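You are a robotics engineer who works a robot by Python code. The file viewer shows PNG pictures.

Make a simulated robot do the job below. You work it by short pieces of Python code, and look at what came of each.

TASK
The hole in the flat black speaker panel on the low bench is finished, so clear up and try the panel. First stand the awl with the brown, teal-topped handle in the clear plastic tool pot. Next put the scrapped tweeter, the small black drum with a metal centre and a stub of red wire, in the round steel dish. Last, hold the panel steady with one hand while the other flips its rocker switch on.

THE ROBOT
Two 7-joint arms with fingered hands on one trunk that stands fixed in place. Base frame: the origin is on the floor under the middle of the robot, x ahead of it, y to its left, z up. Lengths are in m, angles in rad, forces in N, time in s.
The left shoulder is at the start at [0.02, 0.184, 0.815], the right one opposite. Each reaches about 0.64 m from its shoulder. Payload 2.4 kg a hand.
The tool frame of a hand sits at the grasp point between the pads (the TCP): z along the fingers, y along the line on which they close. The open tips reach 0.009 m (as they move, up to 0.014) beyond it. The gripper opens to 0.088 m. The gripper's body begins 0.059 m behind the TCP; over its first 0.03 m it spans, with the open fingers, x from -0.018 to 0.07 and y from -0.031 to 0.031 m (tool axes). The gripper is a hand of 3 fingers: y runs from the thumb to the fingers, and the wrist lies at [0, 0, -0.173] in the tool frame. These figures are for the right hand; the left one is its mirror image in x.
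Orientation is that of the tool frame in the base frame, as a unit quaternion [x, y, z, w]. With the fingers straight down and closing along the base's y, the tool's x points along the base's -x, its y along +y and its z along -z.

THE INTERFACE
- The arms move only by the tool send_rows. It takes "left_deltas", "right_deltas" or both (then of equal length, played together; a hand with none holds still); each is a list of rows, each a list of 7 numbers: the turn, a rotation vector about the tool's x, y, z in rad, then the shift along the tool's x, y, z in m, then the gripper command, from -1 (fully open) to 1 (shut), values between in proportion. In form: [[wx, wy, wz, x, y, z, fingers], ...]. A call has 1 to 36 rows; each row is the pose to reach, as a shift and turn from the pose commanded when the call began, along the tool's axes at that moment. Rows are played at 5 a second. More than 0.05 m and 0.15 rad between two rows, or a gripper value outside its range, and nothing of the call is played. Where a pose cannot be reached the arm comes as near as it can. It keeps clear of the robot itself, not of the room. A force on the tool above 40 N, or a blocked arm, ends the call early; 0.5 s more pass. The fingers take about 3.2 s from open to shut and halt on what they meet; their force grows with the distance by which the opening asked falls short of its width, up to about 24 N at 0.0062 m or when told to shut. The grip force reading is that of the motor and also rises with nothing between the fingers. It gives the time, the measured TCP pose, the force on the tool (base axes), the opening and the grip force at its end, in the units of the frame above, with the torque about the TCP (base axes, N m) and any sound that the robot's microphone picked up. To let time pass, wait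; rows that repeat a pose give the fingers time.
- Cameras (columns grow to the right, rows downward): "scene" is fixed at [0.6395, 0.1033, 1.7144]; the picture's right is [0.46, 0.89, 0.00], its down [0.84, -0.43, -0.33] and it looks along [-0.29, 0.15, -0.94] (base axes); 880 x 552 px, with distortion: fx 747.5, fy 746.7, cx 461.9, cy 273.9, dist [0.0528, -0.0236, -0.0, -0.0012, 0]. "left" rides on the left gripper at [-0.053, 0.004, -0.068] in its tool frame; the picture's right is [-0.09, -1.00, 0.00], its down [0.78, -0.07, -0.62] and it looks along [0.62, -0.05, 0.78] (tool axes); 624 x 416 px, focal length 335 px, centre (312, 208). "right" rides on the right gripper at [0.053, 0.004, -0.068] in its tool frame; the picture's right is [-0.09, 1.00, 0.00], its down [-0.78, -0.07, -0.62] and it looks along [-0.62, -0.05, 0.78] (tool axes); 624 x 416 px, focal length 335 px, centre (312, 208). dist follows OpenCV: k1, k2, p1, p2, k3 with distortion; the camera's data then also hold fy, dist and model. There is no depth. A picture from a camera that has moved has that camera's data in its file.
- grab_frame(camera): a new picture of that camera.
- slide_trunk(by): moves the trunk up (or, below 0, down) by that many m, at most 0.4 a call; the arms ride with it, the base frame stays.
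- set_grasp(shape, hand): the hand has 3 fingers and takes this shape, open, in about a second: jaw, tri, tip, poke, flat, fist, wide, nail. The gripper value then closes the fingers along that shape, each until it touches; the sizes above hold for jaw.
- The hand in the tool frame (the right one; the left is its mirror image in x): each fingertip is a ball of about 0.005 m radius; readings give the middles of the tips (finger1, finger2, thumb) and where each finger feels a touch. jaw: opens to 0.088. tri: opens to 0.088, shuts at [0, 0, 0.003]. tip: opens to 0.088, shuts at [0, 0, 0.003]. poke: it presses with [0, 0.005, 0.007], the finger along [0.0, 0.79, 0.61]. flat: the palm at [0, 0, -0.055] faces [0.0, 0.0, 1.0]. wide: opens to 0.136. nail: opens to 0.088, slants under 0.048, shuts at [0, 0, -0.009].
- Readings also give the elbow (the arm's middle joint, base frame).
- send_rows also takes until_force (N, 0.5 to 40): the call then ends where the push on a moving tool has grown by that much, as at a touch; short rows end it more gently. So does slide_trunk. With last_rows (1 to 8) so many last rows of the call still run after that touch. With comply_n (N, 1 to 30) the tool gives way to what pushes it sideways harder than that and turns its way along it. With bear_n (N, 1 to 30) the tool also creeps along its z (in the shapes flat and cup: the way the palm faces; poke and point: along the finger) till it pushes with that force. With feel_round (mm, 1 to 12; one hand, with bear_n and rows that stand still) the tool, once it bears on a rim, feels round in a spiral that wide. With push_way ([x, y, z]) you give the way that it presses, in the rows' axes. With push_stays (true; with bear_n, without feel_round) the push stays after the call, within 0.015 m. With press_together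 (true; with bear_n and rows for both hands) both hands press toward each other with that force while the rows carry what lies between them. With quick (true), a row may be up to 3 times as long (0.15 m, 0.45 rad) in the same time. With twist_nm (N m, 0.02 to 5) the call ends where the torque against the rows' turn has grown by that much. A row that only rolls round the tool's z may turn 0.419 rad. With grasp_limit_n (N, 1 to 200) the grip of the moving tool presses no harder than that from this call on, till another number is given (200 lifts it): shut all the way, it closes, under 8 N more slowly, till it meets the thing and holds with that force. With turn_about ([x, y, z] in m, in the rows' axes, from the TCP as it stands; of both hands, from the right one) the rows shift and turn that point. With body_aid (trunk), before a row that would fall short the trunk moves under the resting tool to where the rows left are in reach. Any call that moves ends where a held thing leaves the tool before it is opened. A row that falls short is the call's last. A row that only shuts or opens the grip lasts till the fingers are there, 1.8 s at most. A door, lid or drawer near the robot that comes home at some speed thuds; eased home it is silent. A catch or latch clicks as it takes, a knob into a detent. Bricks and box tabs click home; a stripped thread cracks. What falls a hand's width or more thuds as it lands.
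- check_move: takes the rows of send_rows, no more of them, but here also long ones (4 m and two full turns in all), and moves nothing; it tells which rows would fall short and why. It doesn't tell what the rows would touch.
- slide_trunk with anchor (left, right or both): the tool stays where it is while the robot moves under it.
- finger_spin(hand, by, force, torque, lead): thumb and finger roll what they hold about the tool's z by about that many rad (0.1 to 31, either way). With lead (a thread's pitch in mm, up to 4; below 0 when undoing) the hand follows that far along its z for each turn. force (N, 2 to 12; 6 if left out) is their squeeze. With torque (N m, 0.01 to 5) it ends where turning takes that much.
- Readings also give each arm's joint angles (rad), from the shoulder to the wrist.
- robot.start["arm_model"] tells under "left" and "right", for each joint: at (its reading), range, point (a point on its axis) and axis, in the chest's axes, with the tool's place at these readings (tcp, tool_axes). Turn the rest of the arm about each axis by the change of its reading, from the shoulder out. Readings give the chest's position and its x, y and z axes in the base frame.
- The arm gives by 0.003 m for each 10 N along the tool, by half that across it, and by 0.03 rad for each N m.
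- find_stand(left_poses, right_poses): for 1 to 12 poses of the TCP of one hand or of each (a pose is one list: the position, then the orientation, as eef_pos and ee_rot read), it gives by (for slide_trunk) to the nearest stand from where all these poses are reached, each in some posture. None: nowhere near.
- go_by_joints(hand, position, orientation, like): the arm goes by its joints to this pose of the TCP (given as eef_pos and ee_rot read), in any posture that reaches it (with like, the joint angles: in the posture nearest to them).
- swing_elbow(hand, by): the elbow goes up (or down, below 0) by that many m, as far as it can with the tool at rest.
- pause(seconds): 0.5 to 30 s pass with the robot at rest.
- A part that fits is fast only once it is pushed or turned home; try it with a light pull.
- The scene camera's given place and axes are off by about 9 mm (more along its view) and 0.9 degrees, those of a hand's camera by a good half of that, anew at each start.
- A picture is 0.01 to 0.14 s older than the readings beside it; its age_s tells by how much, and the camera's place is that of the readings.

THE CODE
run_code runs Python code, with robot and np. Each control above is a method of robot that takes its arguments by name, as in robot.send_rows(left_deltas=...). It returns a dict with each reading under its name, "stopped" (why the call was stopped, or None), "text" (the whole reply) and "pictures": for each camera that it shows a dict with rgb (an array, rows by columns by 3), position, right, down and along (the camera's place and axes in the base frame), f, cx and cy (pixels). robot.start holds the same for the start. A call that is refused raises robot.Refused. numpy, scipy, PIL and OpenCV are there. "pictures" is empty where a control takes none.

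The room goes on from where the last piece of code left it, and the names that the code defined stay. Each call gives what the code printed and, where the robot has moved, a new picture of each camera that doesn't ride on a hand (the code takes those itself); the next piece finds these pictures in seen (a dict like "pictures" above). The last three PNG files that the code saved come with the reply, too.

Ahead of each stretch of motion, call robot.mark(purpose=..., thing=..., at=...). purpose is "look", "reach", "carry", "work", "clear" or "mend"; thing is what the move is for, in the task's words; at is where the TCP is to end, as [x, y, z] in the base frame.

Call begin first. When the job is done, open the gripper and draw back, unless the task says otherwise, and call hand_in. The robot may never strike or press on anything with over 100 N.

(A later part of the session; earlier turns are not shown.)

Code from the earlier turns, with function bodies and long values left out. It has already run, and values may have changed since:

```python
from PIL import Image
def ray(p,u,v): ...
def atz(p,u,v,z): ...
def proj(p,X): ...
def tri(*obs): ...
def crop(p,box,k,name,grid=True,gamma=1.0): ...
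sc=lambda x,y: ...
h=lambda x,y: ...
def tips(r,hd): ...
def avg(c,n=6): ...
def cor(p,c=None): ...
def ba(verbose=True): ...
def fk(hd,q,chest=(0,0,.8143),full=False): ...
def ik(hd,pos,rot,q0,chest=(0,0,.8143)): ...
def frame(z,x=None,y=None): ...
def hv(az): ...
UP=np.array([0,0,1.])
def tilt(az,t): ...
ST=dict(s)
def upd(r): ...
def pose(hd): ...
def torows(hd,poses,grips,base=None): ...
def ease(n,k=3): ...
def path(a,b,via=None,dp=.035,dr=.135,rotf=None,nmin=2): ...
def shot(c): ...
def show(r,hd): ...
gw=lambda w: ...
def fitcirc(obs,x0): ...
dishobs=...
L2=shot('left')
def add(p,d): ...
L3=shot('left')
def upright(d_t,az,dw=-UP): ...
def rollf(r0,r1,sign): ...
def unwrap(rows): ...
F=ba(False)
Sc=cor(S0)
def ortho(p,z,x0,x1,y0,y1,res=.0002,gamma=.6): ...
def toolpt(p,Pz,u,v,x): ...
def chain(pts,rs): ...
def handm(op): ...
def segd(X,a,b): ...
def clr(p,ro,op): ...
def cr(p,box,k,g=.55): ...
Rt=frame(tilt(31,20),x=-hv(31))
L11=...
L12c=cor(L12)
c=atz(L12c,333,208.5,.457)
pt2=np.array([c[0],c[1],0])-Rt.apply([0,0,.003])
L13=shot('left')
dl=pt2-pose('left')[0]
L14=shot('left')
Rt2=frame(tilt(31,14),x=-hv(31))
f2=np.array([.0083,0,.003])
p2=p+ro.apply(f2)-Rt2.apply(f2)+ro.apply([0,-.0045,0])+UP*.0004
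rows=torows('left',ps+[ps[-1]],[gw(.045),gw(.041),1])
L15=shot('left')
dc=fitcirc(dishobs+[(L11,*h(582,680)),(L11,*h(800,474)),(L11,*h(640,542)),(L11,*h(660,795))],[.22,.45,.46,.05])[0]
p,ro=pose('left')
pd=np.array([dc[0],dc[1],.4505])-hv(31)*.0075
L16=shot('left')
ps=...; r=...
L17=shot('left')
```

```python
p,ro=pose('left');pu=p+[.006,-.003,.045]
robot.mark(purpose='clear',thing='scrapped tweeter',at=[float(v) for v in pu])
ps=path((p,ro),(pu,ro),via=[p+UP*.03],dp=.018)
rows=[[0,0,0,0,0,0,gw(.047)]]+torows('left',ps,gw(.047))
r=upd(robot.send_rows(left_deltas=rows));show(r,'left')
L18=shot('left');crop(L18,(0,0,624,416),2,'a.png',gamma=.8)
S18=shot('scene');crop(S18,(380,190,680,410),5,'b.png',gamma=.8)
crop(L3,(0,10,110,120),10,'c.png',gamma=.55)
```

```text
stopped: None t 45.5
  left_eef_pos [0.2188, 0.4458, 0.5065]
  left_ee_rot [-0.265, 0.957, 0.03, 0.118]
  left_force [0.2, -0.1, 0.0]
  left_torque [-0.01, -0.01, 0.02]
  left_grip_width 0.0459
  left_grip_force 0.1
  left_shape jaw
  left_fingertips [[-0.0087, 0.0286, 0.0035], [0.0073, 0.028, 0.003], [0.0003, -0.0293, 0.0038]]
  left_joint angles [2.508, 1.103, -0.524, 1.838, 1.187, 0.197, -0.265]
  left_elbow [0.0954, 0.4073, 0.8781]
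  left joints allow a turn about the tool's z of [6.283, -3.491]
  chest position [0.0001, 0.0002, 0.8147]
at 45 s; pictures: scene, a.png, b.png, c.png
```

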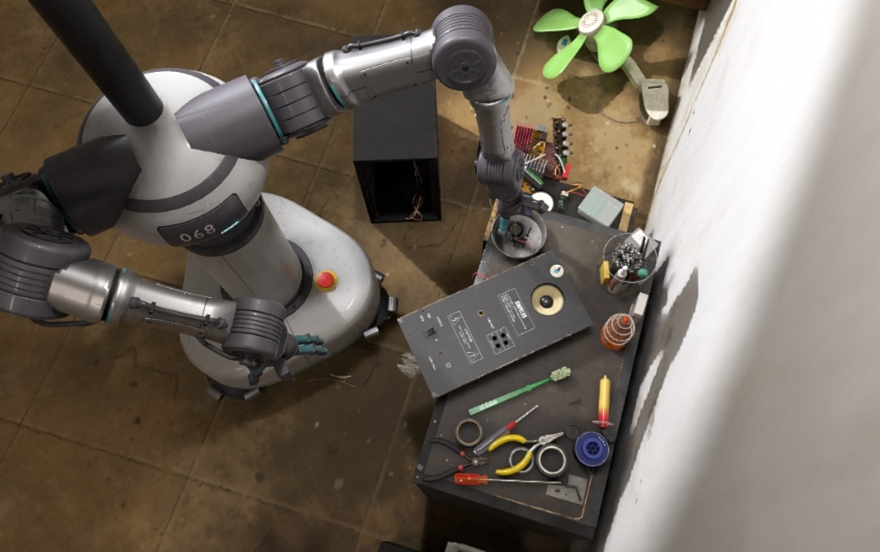

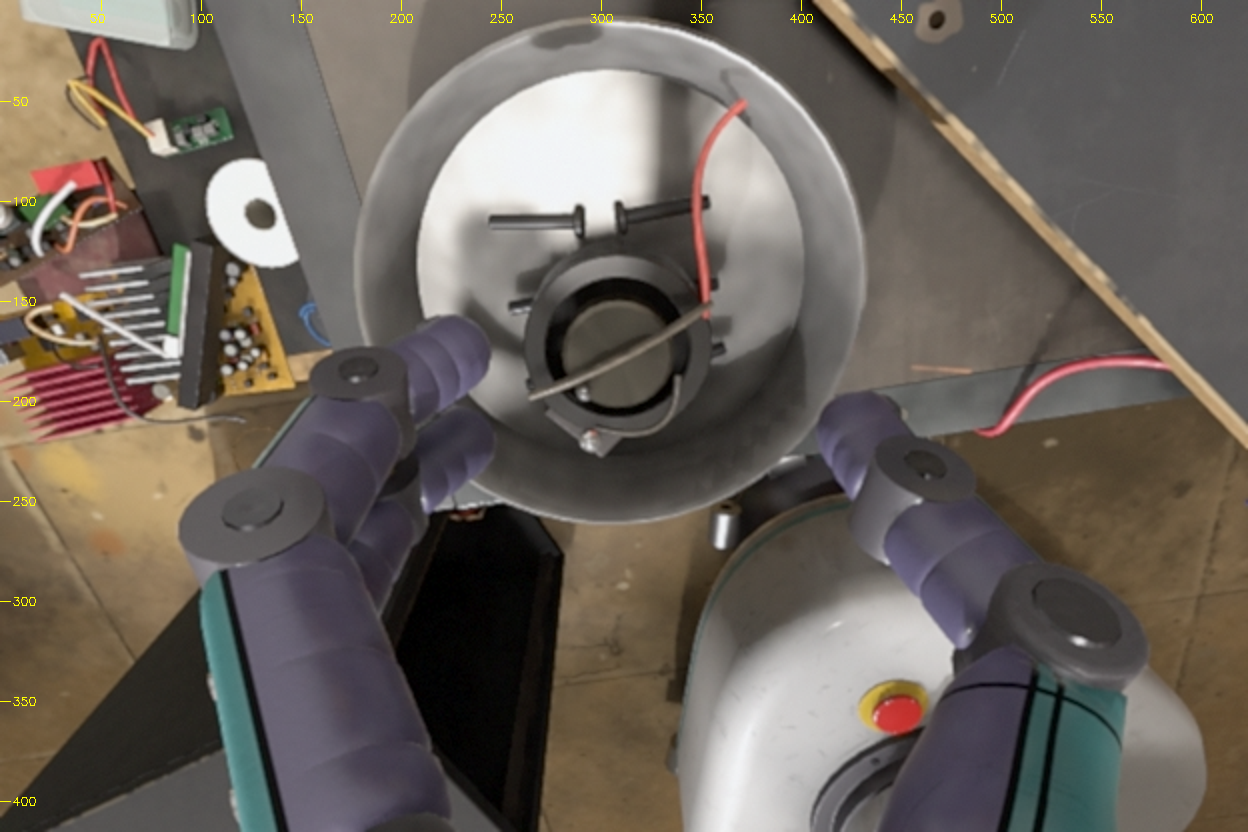

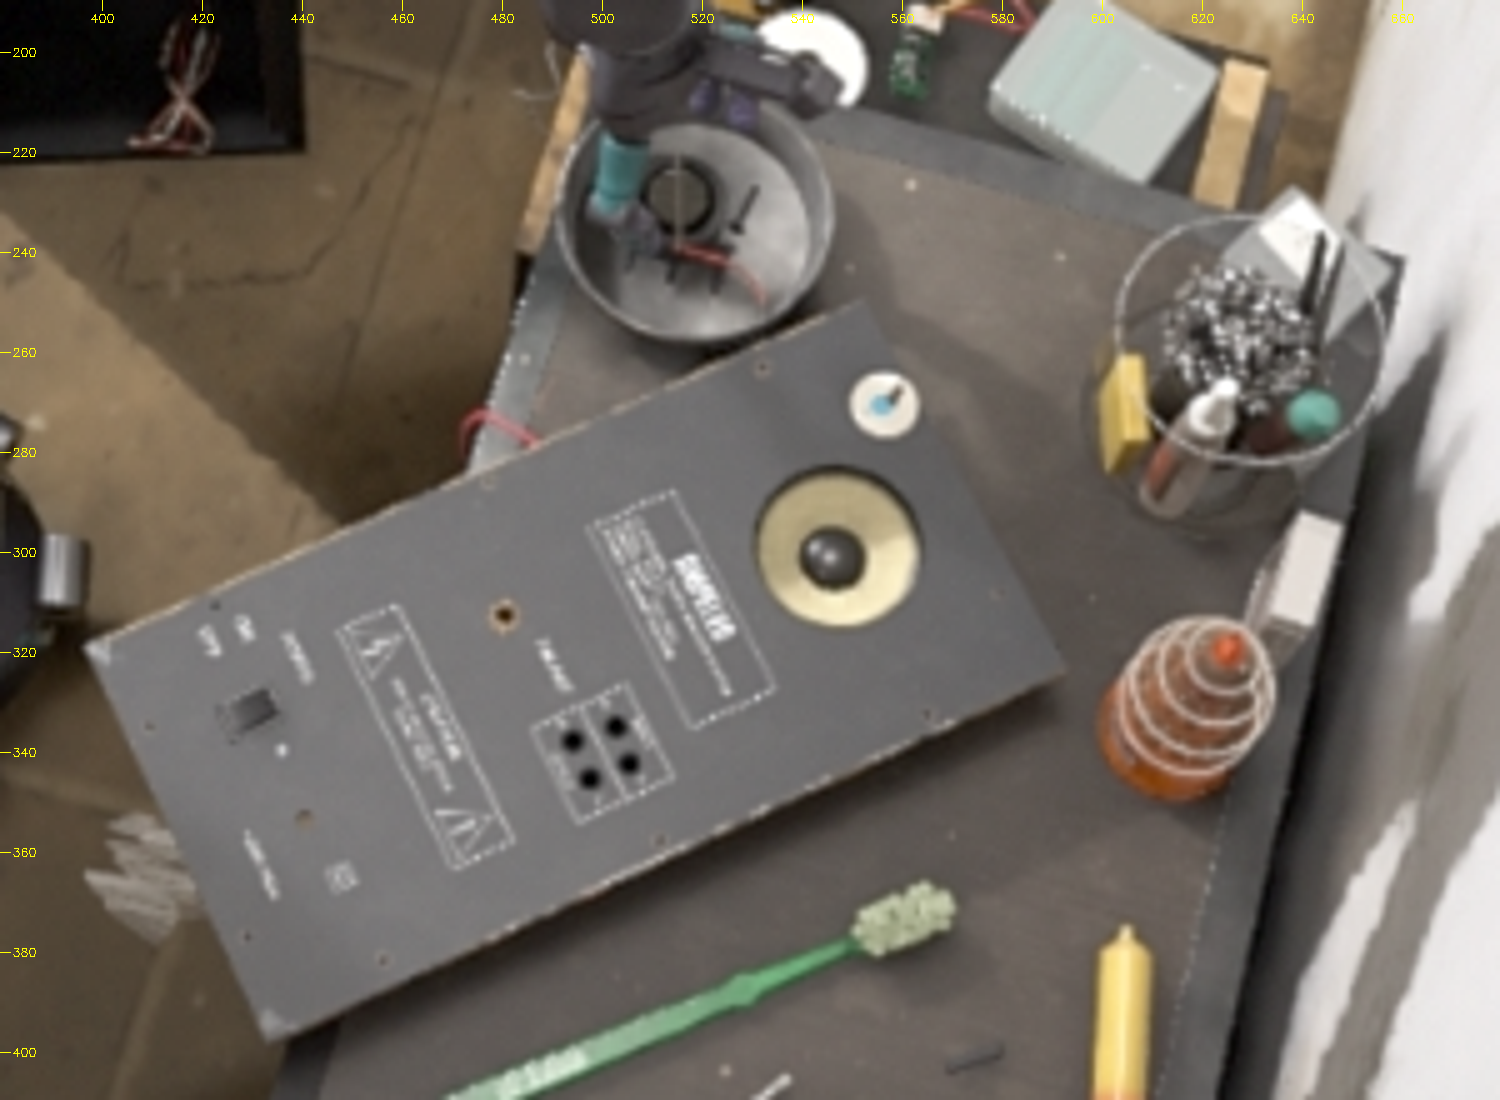

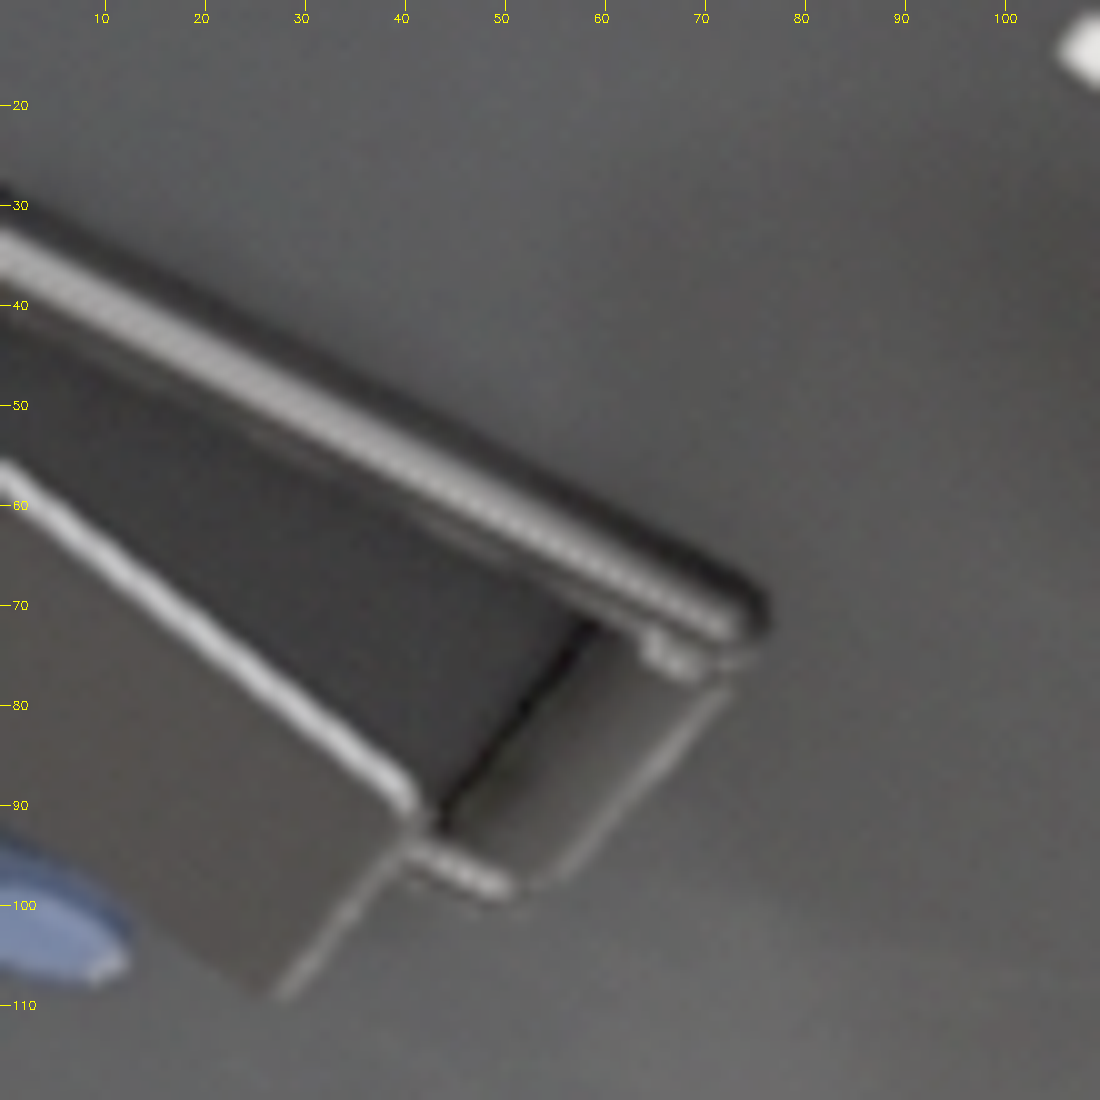

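```python
a,e=tri((cor(L3),27.5,109),(cor(L2),85,19));print('rocker +x corner',a,e,proj(Sc,a))
print('rocker -x corner',atz(cor(L3),41,91.5,a[2]))
b,e=tri((cor(L3),52,99.5),(cor(L2),99,18));print('frame +x',b,e,'frame -x',atz(cor(L3),76,75,b[2]))
print('ca3',tri((cor(L3),*h(452,258)),(cor(L2),232.7,47.7)),F['ca3'])
bx=(.28,.35,.19,.26)
Image.fromarray(np.hstack([ortho(Sc,.481,*bx,res=.0001),ortho(cor(L3),.479,*bx,res=.0001)])).save('a.png')
robot.mark(purpose='reach',thing='speaker panel and its rocker switch',at=[.36,.372,.485])
r=upd(robot.set_grasp(shape='poke',hand='right'));show(r,'right')
R1p=shot('right');crop(R1p,(0,0,624,416),2,'b.png',gamma=.8)
S19=shot('scene');crop(S19,(220,290,350,400),10,'c.png',gamma=.7)
```

```text
rocker +x corner [0.3153 0.2299 0.4841] [0.0006, 0.0006] [433.546  330.7678]
rocker -x corner [0.3063 0.2297 0.4841]
frame +x [0.3193 0.2331 0.4783] [0.0005, 0.0005] frame -x [0.3061 0.2334 0.4783]
ca3 (array([0.3007, 0.2632, 0.477 ]), [0.0006, 0.0006]) [0.3    0.2635 0.4774]
stopped: None t 47.1
  right_eef_pos [0.3256, 0.0143, 0.7187]
  right_ee_rot [-0.001, 1.0, -0.001, 0.0]
  right_force [0.6, 0.2, 0.5]
  right_torque [-0.01, 0.04, -0.02]
  right_grip_width 0.0
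  right_grip_force 0.0
  right_shape poke
  right_fingertips [[0.0082, 0.0055, -0.0189], [-0.0081, 0.0052, -0.019], [0.0011, 0.0048, 0.0021]]
  right_joint angles [2.389, -0.082, 0.803, 1.503, -0.534, -1.086, -0.62]
  right_elbow [0.1933, -0.1448, 0.9725]
  chest position [0.0001, 0.0001, 0.8147]
at 47 s; pictures: scene, a.png, b.png, c.png
```

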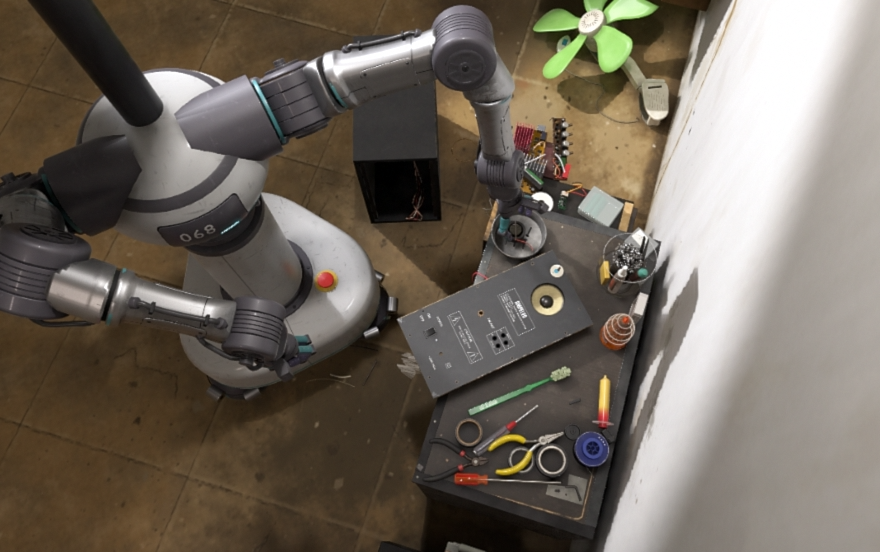

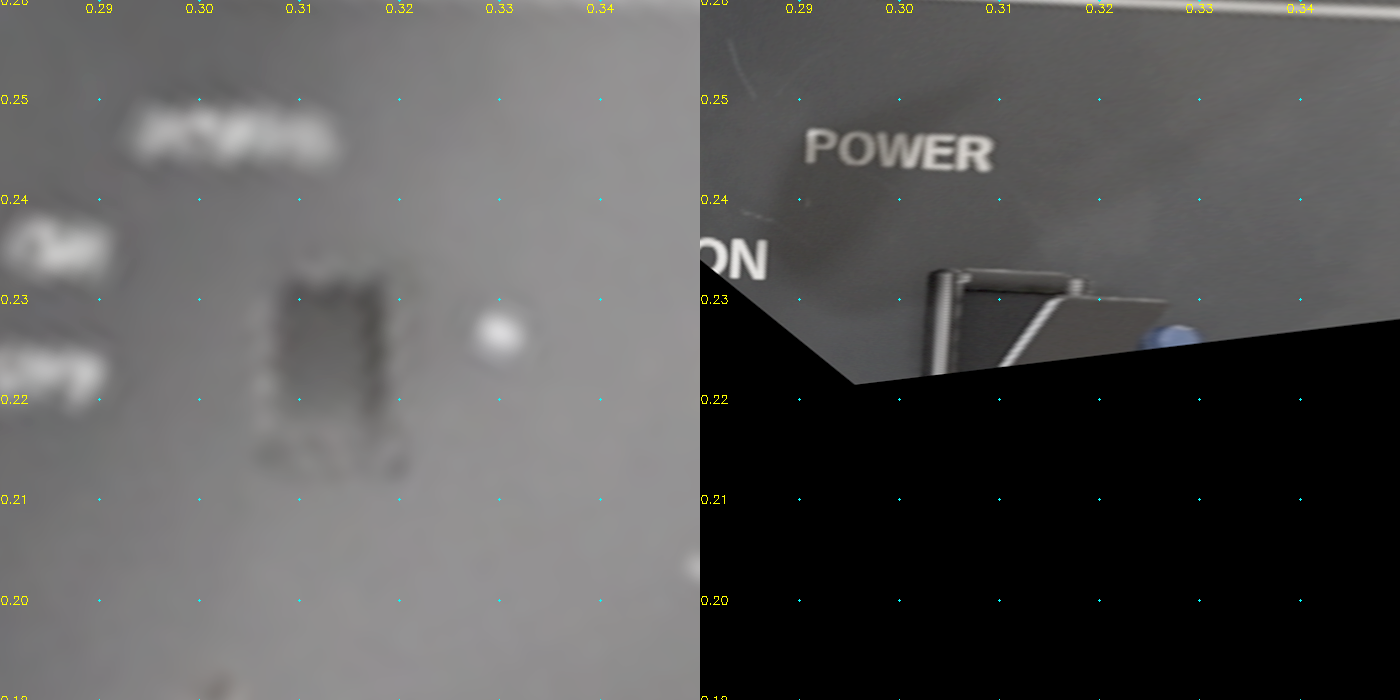

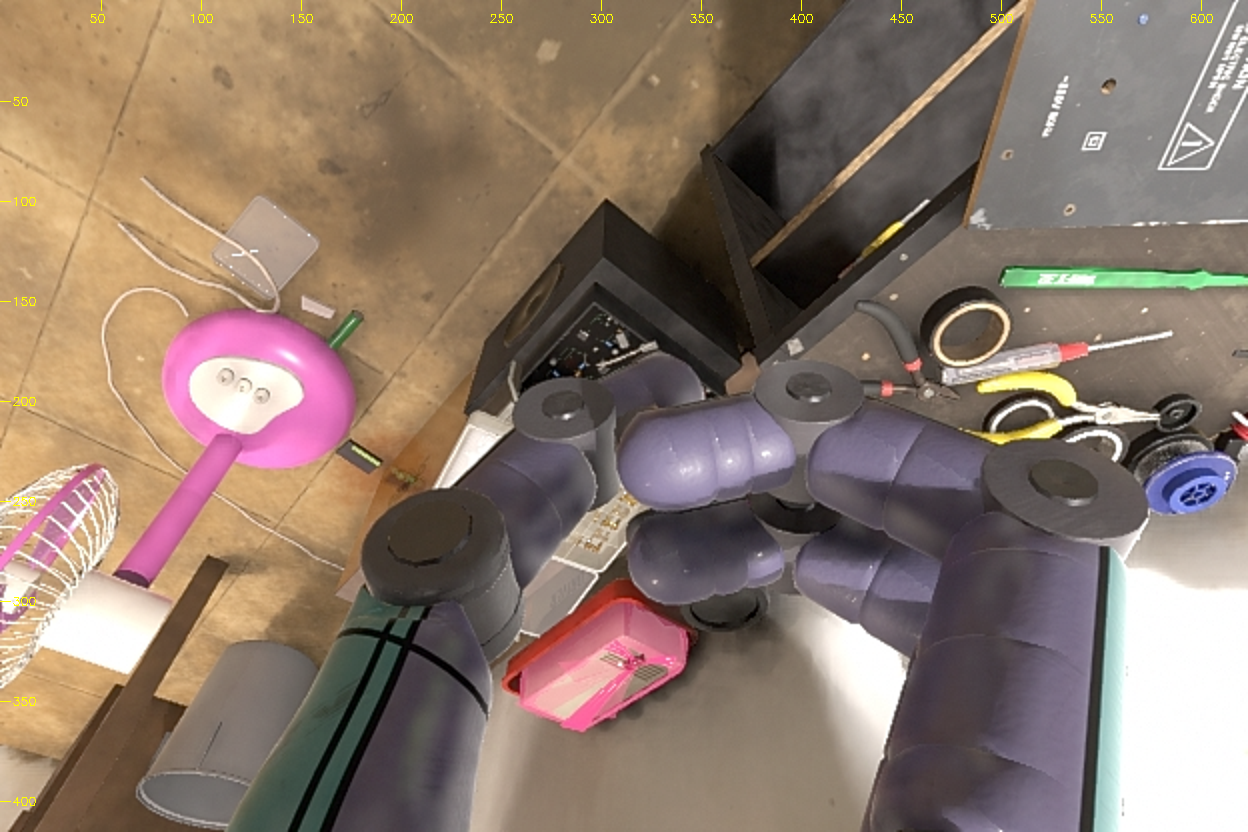

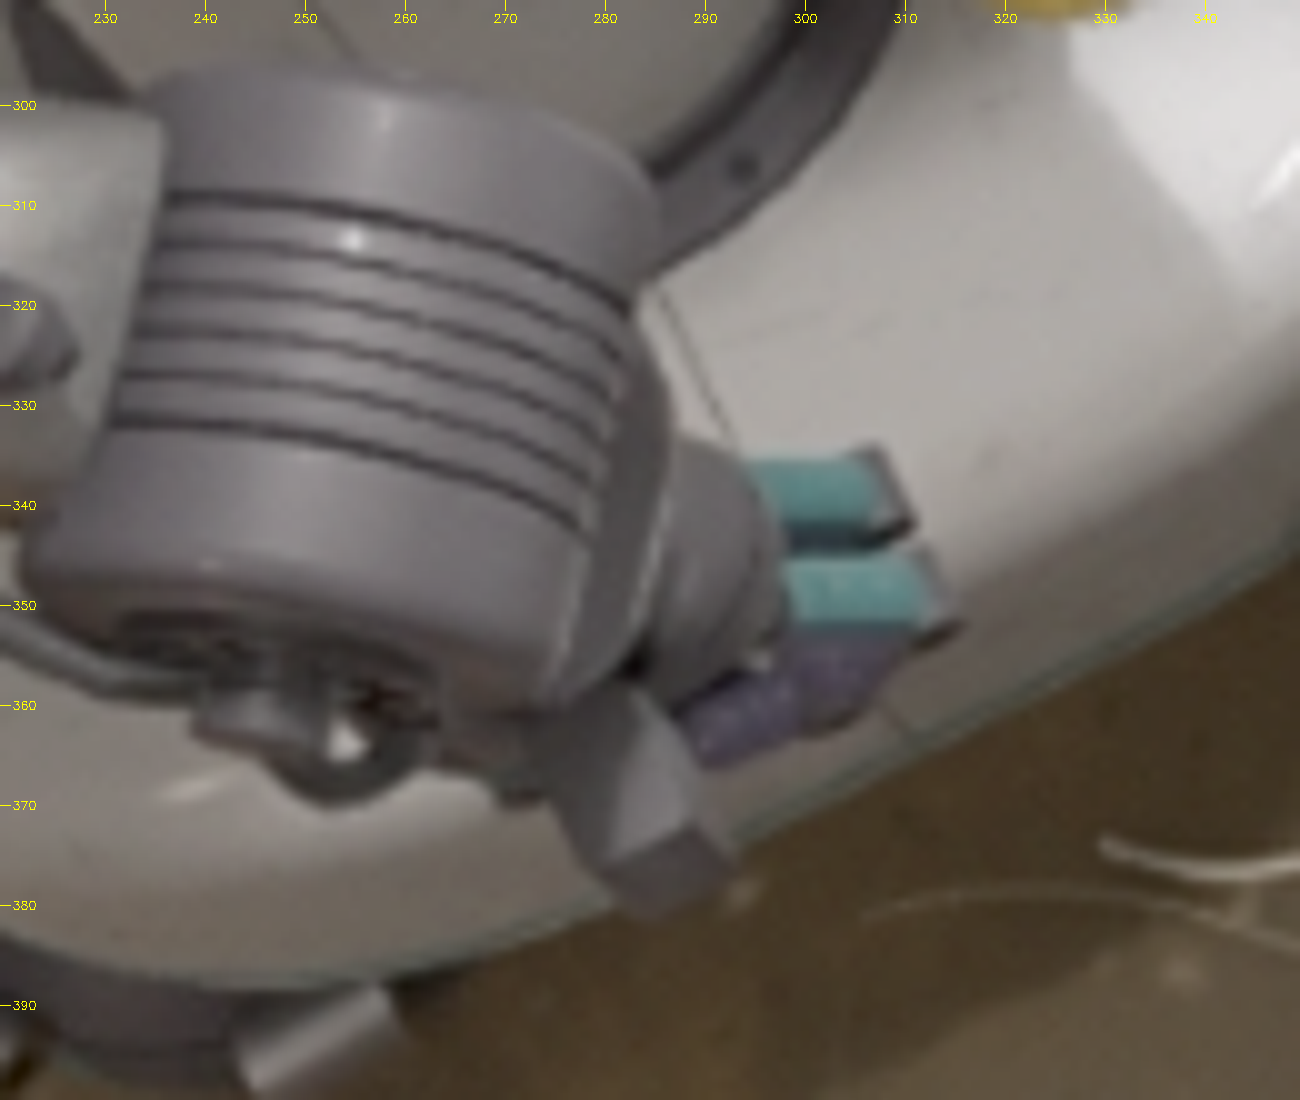

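```python
HOLD=np.array([.362,.373,.485]);Rh=frame(-UP,x=-hv(35))
SW=np.array([.312,.228,.484]);ball=np.array([0.0005,.005,.0023])
Rs=frame(tilt(54.6,35),y=hv(156))
psw=SW+UP*(.0055+.032)-Rs.apply(ball)
pr=path(pose('right'),(psw,Rs),via=[[.315,.17,.64]],dp=.03,dr=.12)
pl=path(pose('left'),(HOLD+UP*.010,Rh),via=[[.28,.42,.53],[.362,.373,.53]],nmin=len(pr))
print(len(pr),len(pl))
gl=[gw(g) for g in np.linspace(.047,.022,len(pl)+1)[1:]]
q=np.array(ST['right_joint angles'])
for p,ro in pr+[(psw-UP*.04,Rs)]:
    q,e1,e2=ik('right',p,ro,q);print(p,q,round(e1,4),fk('right',q,full=True)[2][3])
print(robot.check_move(left_deltas=torows('left',pl+[(HOLD,Rh)],gl+gl[-1:]),right_deltas=torows('right',pr+[(psw-UP*.04,Rs)],-1))['text'])
```

```text
14 14
[0.325  0.0229 0.7143] [ 2.3786 -0.1075  0.8111  1.4943 -0.546  -1.0616 -0.6241] 0.0 [ 0.1957 -0.1399  0.9725]
[0.3239 0.0396 0.7053] [ 2.3616 -0.1526  0.8254  1.4873 -0.5714 -1.0088 -0.6321] 0.0 [ 0.1966 -0.1291  0.968 ]
[0.3224 0.0634 0.6914] [ 2.3341 -0.2205  0.8395  1.4714 -0.613  -0.931  -0.6461] 0.0 [ 0.1974 -0.1131  0.9603]
[0.321  0.0859 0.677 ] [ 2.304  -0.2882  0.8444  1.4497 -0.6583 -0.8545 -0.6621] 0.0 [ 0.1977 -0.0977  0.9513]
[0.3198 0.1069 0.6621] [ 2.2707 -0.3554  0.84    1.4228 -0.7064 -0.7787 -0.6798] 0.0 [ 0.1974 -0.0829  0.9412]
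[0.3187 0.1266 0.6467] [ 2.2089 -0.4014  0.8546  1.3911 -0.8199 -0.7261 -0.6638] 0.0 [ 0.2007 -0.0728  0.9273]
[0.3179 0.1448 0.6307] [ 2.0808 -0.4014  0.9273  1.3543 -1.076  -0.7416 -0.5879] 0.0 [ 0.2125 -0.0717  0.9043]
[0.3171 0.1617 0.6142] [ 1.9407 -0.4014  0.9958  1.312  -1.3201 -0.7741 -0.5524] 0.0 [ 0.2222 -0.0707  0.8777]
[0.3165 0.1771 0.5972] [ 1.7916 -0.4014  1.061   1.2633 -1.5444 -0.8119 -0.5642] 0.0 [ 0.2287 -0.0699  0.8483]
[0.3161 0.1912 0.5797] [ 1.6363 -0.4014  1.1254  1.2066 -1.7488 -0.8436 -0.6224] 0.0 [ 0.231  -0.0692  0.8171]
[0.3159 0.2039 0.5617] [ 1.4753 -0.4014  1.1955  1.1397 -1.9374 -0.8618 -0.724 ] 0.0 [ 0.2286 -0.0685  0.7849]
[0.3158 0.2151 0.5432] [ 1.3012 -0.4014  1.2895  1.0596 -2.1223 -0.8667 -0.8739] 0.0 [ 0.2206 -0.0678  0.7515]
[0.3158 0.2219 0.5305] [ 1.1573 -0.4014  1.4018  0.9963 -2.2697 -0.8748 -1.0215] 0.0 [ 0.2104 -0.0672  0.7261]
[0.3158 0.225  0.5241] [ 1.0393 -0.4014  1.532   0.9627 -2.3989 -0.9026 -1.1471] 0.0001 [ 0.2003 -0.0668  0.7073]
[0.3158 0.225  0.4841] [ 0.89   -0.4014  1.5699  0.8493 -2.5184 -0.771  -1.2258] 0.0039 [ 0.1829 -0.0668  0.6824]
right hand would fall short: row 15 (row 15: the arm would meet the robot's body; short by 0.031 m and 0.0 rad; no clear posture reaches the last pose from here; with body_aid the robot looks for a place from which the rows are in reach)
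left fingertips at the last pose, as now bent (base frame): [[0.354, 0.399, 0.483], [0.341, 0.39, 0.483], [0.381, 0.348, 0.483]]
right fingertips at the last pose, as now bent (base frame): [[0.302, 0.213, 0.496], [0.307, 0.225, 0.505], [0.312, 0.229, 0.484]]
at 47 s; pictures: scene
```

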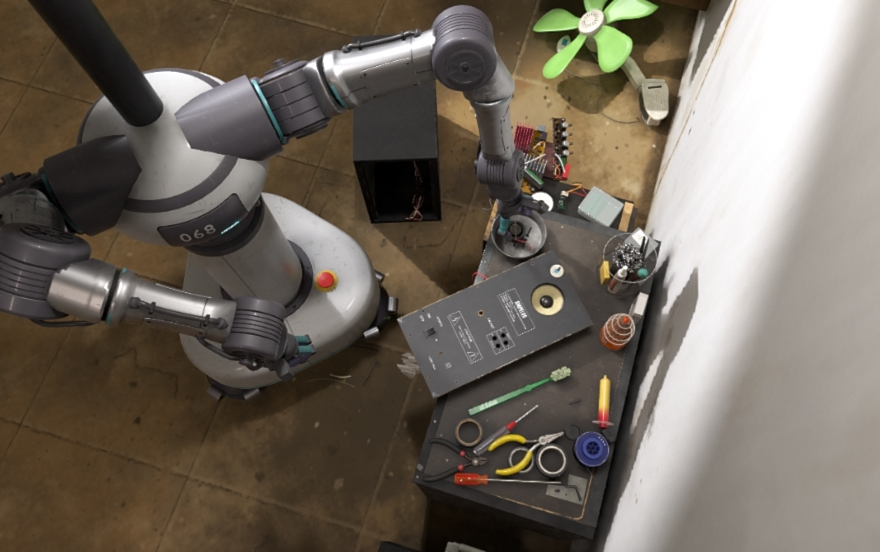

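```python
for az,t in [(65,40),(75,40),(70,45),(80,45),(70,50),(85,50),(80,55)]:
    Rs=frame(tilt(az,t),y=hv(az+93))
    psw=SW+UP*(.0055+.032)-Rs.apply(ball)
    pr=path(pose('right'),(psw,Rs),via=[[.325,.15,.62]],dp=.03,dr=.12)
    q=np.array(ST['right_joint angles']);ex=[(psw-UP*d,Rs) for d in (.015,.03,.042)]
    for p,ro in pr+ex: q,e1,e2=ik('right',p,ro,q)
    dn=Rs.inv().apply(-UP)
    cl=[(ball@dn+.0055)-(np.array(c)@dn+rr) for c,rr in [((.008,.02,-.0155),.008),((.008,.0055,-.019),.005),((0,-.008,-.008),.0085),((.008,.037,-.031),.01),((.069,.004,-.0755),.001),((.06,.004,-.062),.001)]]
    print(az,t,q,round(e1,4),round(np.linalg.norm(p-ro.apply([0,0,.173])-[.02,-.184,.815]),3),np.round(cl,4))
    print('   ',robot.check_move(right_deltas=torows('right',pr+ex,-1))['text'].split('\n')[0])
```

```text
65 40 [ 1.0277 -0.4014  1.3103  0.7968 -2.1671 -0.5368 -1.2497] 0.0 0.444 [0.0059 0.012  0.0055 0.0154 0.0201 0.0156]
    every row is in reach
75 40 [ 0.9427 -0.4014  1.5352  0.6948 -1.9835 -0.5856 -1.8165] 0.0005 0.451 [0.0059 0.012  0.0055 0.0154 0.0201 0.0156]
    every row is in reach
70 45 [ 1.1445 -0.4014  1.0374  0.8226 -1.9622 -0.2842 -1.2062] 0.0 0.443 [0.0044 0.0102 0.005  0.0129 0.0111 0.0079]
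    every row is in reach
80 45 [ 1.0617 -0.4014  1.2127  0.664  -1.3717 -0.3754 -2.1211] 0.0 0.452 [0.0044 0.0102 0.005  0.0129 0.0111 0.0079]
    every row is in reach
70 50 [ 1.1829 -0.4014  0.8976  0.8648 -2.4581 -0.1474 -0.5803] 0.0 0.44 [0.0028 0.0084 0.0043 0.0103 0.0021 0.0003]
    every row is in reach
85 50 [ 0.9691 -0.3895  1.3954  0.5661 -1.1727 -0.4359 -2.5954] 0.0 0.456 [0.0028 0.0084 0.0043 0.0103 0.0021 0.0003]
    every row is in reach
80 55 [ 1.1407 -0.4014  0.8546  0.7151 -2.834   0.1481 -0.3094] 0.0 0.449 [ 0.0012  0.0066  0.0036  0.0077 -0.0069 -0.0073]
    every row is in reach
at 47 s; pictures: scene
```

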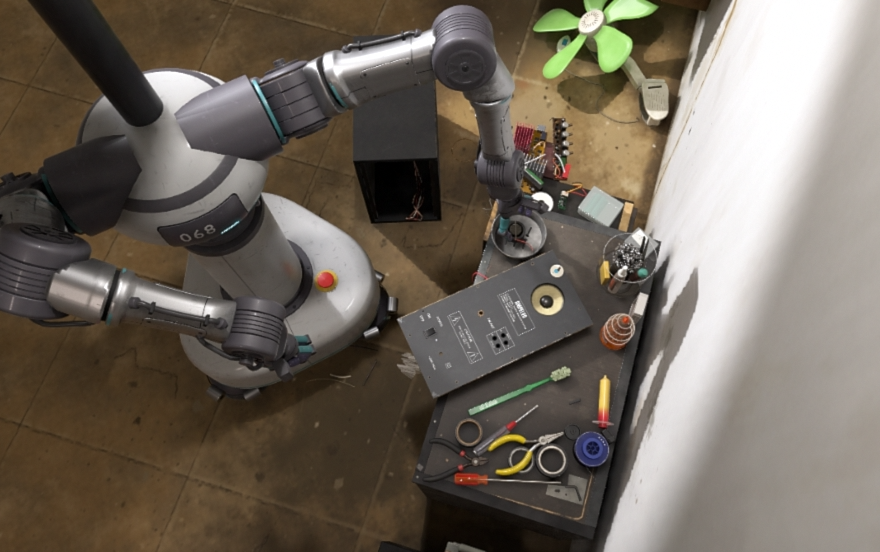

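```python
Rs=frame(tilt(69,43),y=hv(162))
psw=SW+UP*(.0055+.028)-Rs.apply(ball)
pr=path(pose('right'),(psw,Rs),via=[[.325,.15,.62]],dp=.03,dr=.12)
pl=path(pose('left'),(HOLD+UP*.008,Rh),via=[[.28,.42,.53],[.362,.373,.53]],nmin=len(pr))
gl=[gw(g) for g in np.linspace(.047,.022,len(pl)+1)[1:]]
ex=[(psw+[-.003,.004,-d],Rs) for d in (.015,.03,.04)]
tx=robot.check_move(left_deltas=torows('left',pl+[(HOLD,Rh)]*3,gl+gl[-1:]*3),right_deltas=torows('right',pr+ex,-1))['text'];print(tx)
if tx.startswith('every row'):
    robot.mark(purpose='reach',thing='speaker panel and its rocker switch',at=[float(v) for v in HOLD])
    r=upd(robot.send_rows(left_deltas=torows('left',pl,gl),right_deltas=torows('right',pr,-1)));show(r,'left');show(r,'right')
    R2=shot('right');PR2=pose('right');TR2=tips(ST,'right');crop(R2,(0,0,624,416),2,'a.png',gamma=.8)
    L20=shot('left');crop(L20,(0,0,624,416),2,'b.png',gamma=.8)
    print(psw,TR2,proj(cor(R2),SW))
```

```text
every row is in reach
left fingertips at the last pose, as now bent (base frame): [[0.354, 0.399, 0.483], [0.341, 0.39, 0.483], [0.381, 0.348, 0.483]]
right fingertips at the last pose, as now bent (base frame): [[0.301, 0.214, 0.489], [0.305, 0.225, 0.5], [0.309, 0.232, 0.48]]
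stopped: None t 50.4
  left_eef_pos [0.365, 0.3731, 0.4924]
  left_ee_rot [-0.304, 0.953, 0.001, 0.001]
  left_force [0.4, 0.3, 0.6]
  left_torque [0.0, -0.01, -0.02]
  left_grip_width 0.0221
  left_grip_force 0.0
  left_shape jaw
  left_fingertips [[-0.0079, 0.0164, 0.0027], [0.0082, 0.0159, 0.0025], [-0.0004, -0.017, 0.0032]]
  left_joint angles [1.698, 0.787, 0.466, 1.114, 2.278, 0.766, -0.988]
  left_elbow [0.2003, 0.3437, 0.8117]
  left joints allow a turn about the tool's z of [2.094, -4.189]
  chest position [0.0012, -0.0002, 0.8135]
stopped: None t 50.4
  right_eef_pos [0.3181, 0.2247, 0.5214]
  right_ee_rot [-0.542, 0.755, 0.203, 0.307]
  right_force [0.2, 0.3, -1.0]
  right_torque [0.05, 0.03, 0.05]
  right_grip_width 0.0
  right_grip_force 0.1
  right_shape poke
  right_fingertips [[0.0083, 0.0072, -0.0215], [-0.0082, 0.0072, -0.0219], [-0.0005, -0.0007, 0.0033]]
  right_joint angles [1.393, -0.408, 0.937, 1.03, -1.977, -0.312, -0.894]
  right_elbow [0.2255, -0.0698, 0.7619]
  right joints allow a turn about the tool's z of [3.84, -2.094]
  chest position [0.0012, -0.0002, 0.8135]
[0.3163 0.2252 0.5197] [array([0.3042, 0.2076, 0.5312]), array([0.3078, 0.2188, 0.5428]), array([0.3197, 0.2269, 0.5194])] [327.5147  84.5435]
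at 50 s; pictures: scene, a.png, b.png
```

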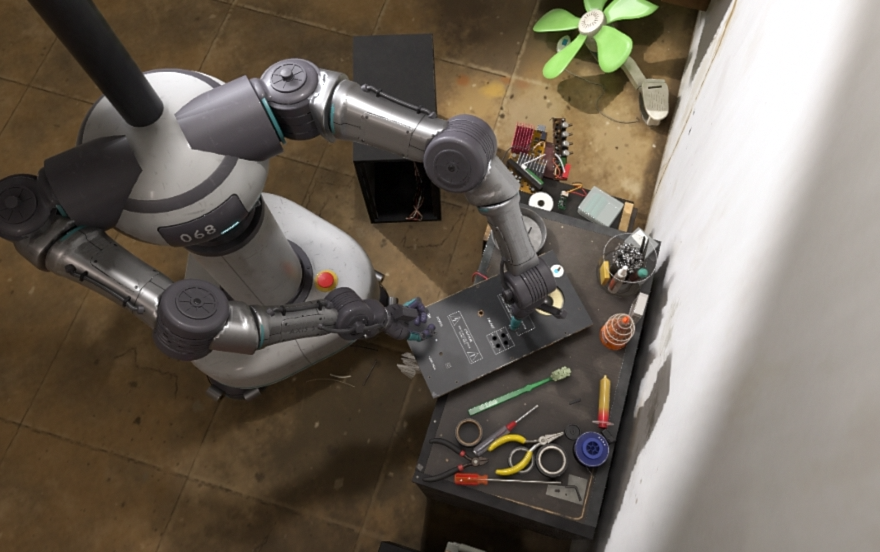

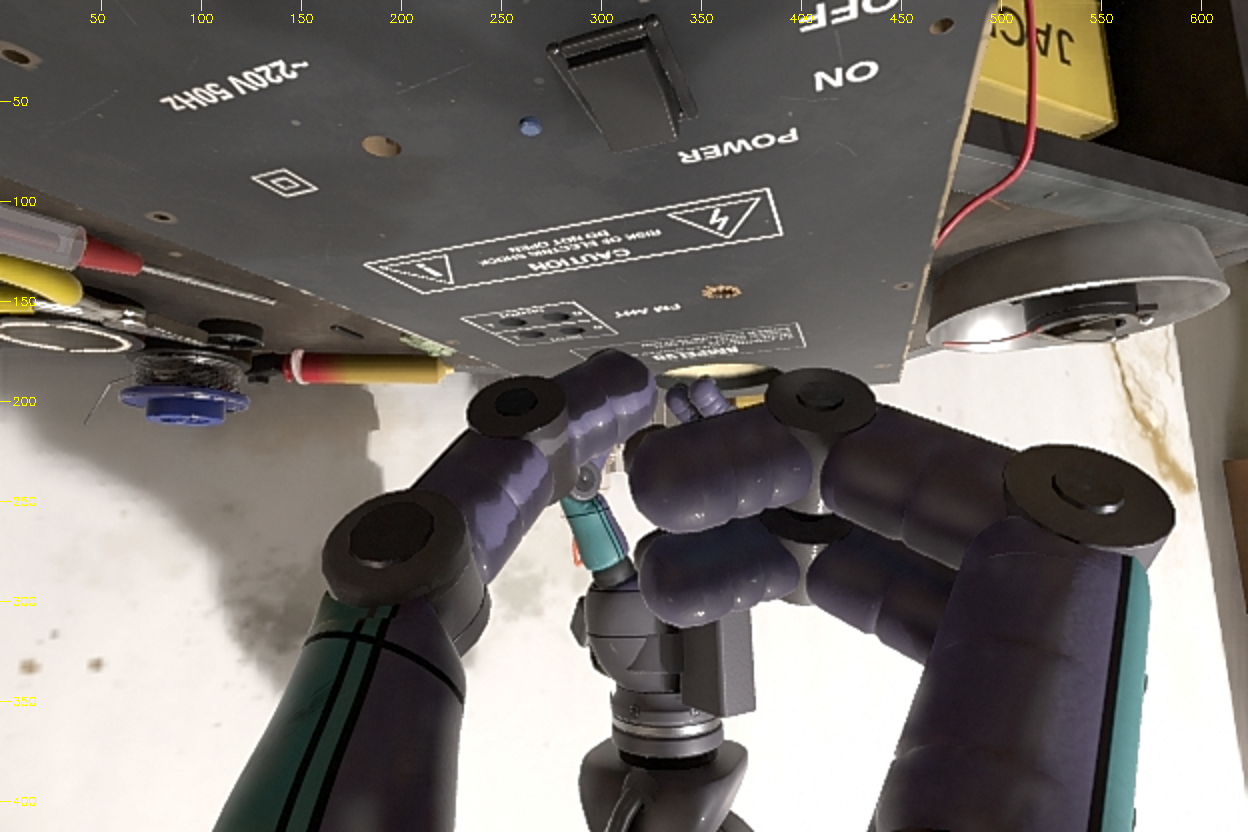

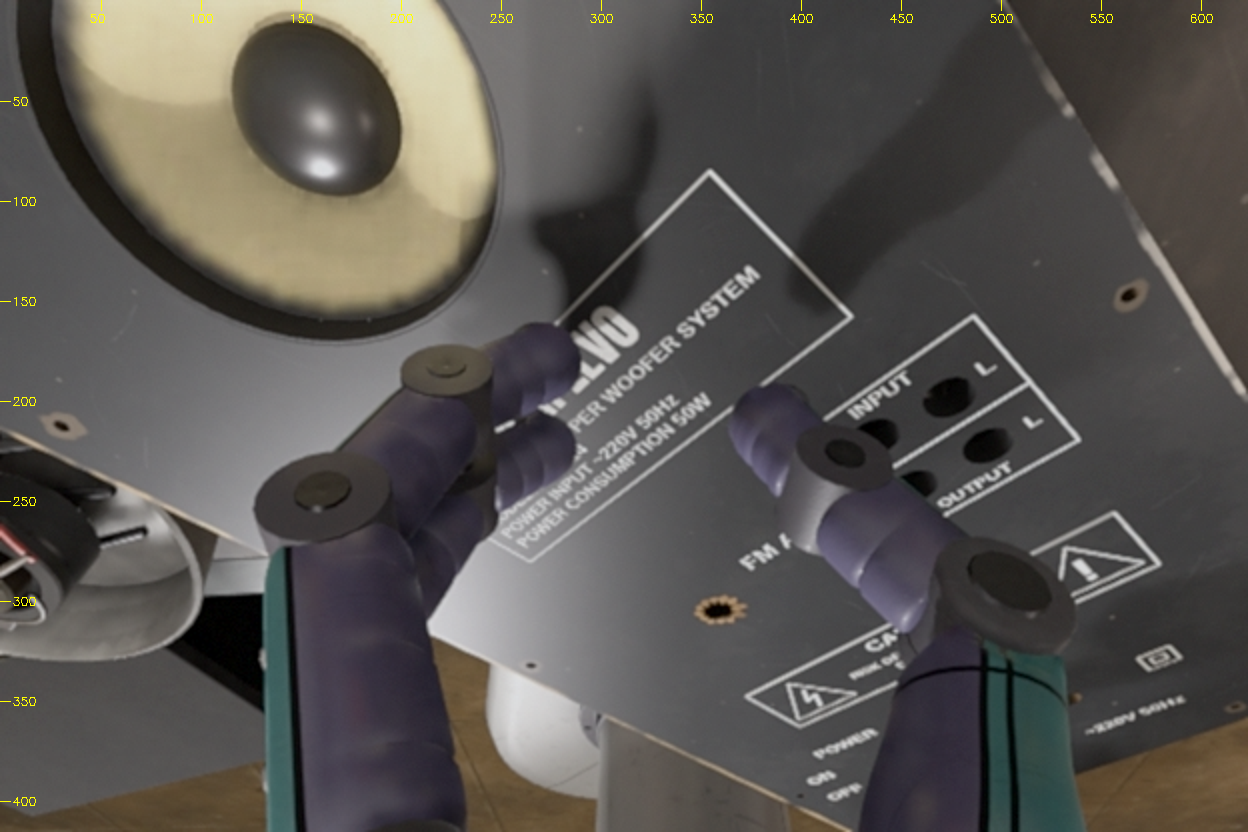

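```python
robot.mark(purpose='work',thing='speaker panel (hold steady)',at=[.365,.373,.484])
r=upd(robot.send_rows(left_deltas=[[0,0,0,0,0,0,gw(.022)]]*9,bear_n=10,push_stays=True));print(r['text'])
R3=shot('right');PR3=pose('right');TR3=tips(ST,'right');crop(R3,(0,0,624,416),2,'a.png',gamma=.8)
crop(R3,(230,0,410,130),8,'b.png',gamma=.6)
```

```text
time_s: 52.3
left_eef_pos: [0.3644, 0.3722, 0.4839]
left_ee_rot: [-0.303, 0.953, 0.001, 0.002]
left_force: [-2.6, 0.3, 10.6]
left_mean force: [-1.03, 0.16, 6.11]
left_still pressing with: 10
left_torque: [0.07, 0.1, -0.01]
left_grip_width: 0.0214
left_grip_force: 0.2
left_shape: jaw
left_fingertips: [[-0.0079, 0.0164, 0.0027], [0.0082, 0.0159, 0.0025], [-0.0004, -0.017, 0.0032]]
left_touch: [[-0.0068, 0.0161, 0.0094], [0.0087, 0.0159, 0.0085], [0.0004, -0.0192, 0.0086]]
left_joint angles: [1.648, 0.777, 0.49, 1.072, 2.288, 0.759, -1.011]
left_elbow: [0.1992, 0.3454, 0.8051]
right_eef_pos: [0.3178, 0.2244, 0.5218]
right_ee_rot: [-0.541, 0.756, 0.202, 0.308]
right_force: [-0.6, 0.1, 0.3]
right_mean force: [0.07, -0.05, -0.04]
right_torque: [0.0, 0.02, 0.02]
right_grip_width: 0.0
right_grip_force: 0.2
right_shape: poke
right_fingertips: [[0.0083, 0.0072, -0.0215], [-0.0082, 0.0072, -0.0219], [-0.0005, -0.0007, 0.0033]]
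right_joint angles: [1.393, -0.408, 0.935, 1.03, -1.977, -0.312, -0.89]
right_elbow: [0.2255, -0.0698, 0.7619]
left joints allow a turn about the tool's z of: [2.094, -4.189]
trunk travel left (down, up): [-0.029, 0.801]
chest position: [0.0007, -0.0005, 0.8136]
chest axes: [[1.0, 0.0001, 0.0004], [-0.0001, 1.0, 0.0004], [-0.0004, -0.0004, 1.0]]
at 52 s; pictures: scene, a.png, b.png
```

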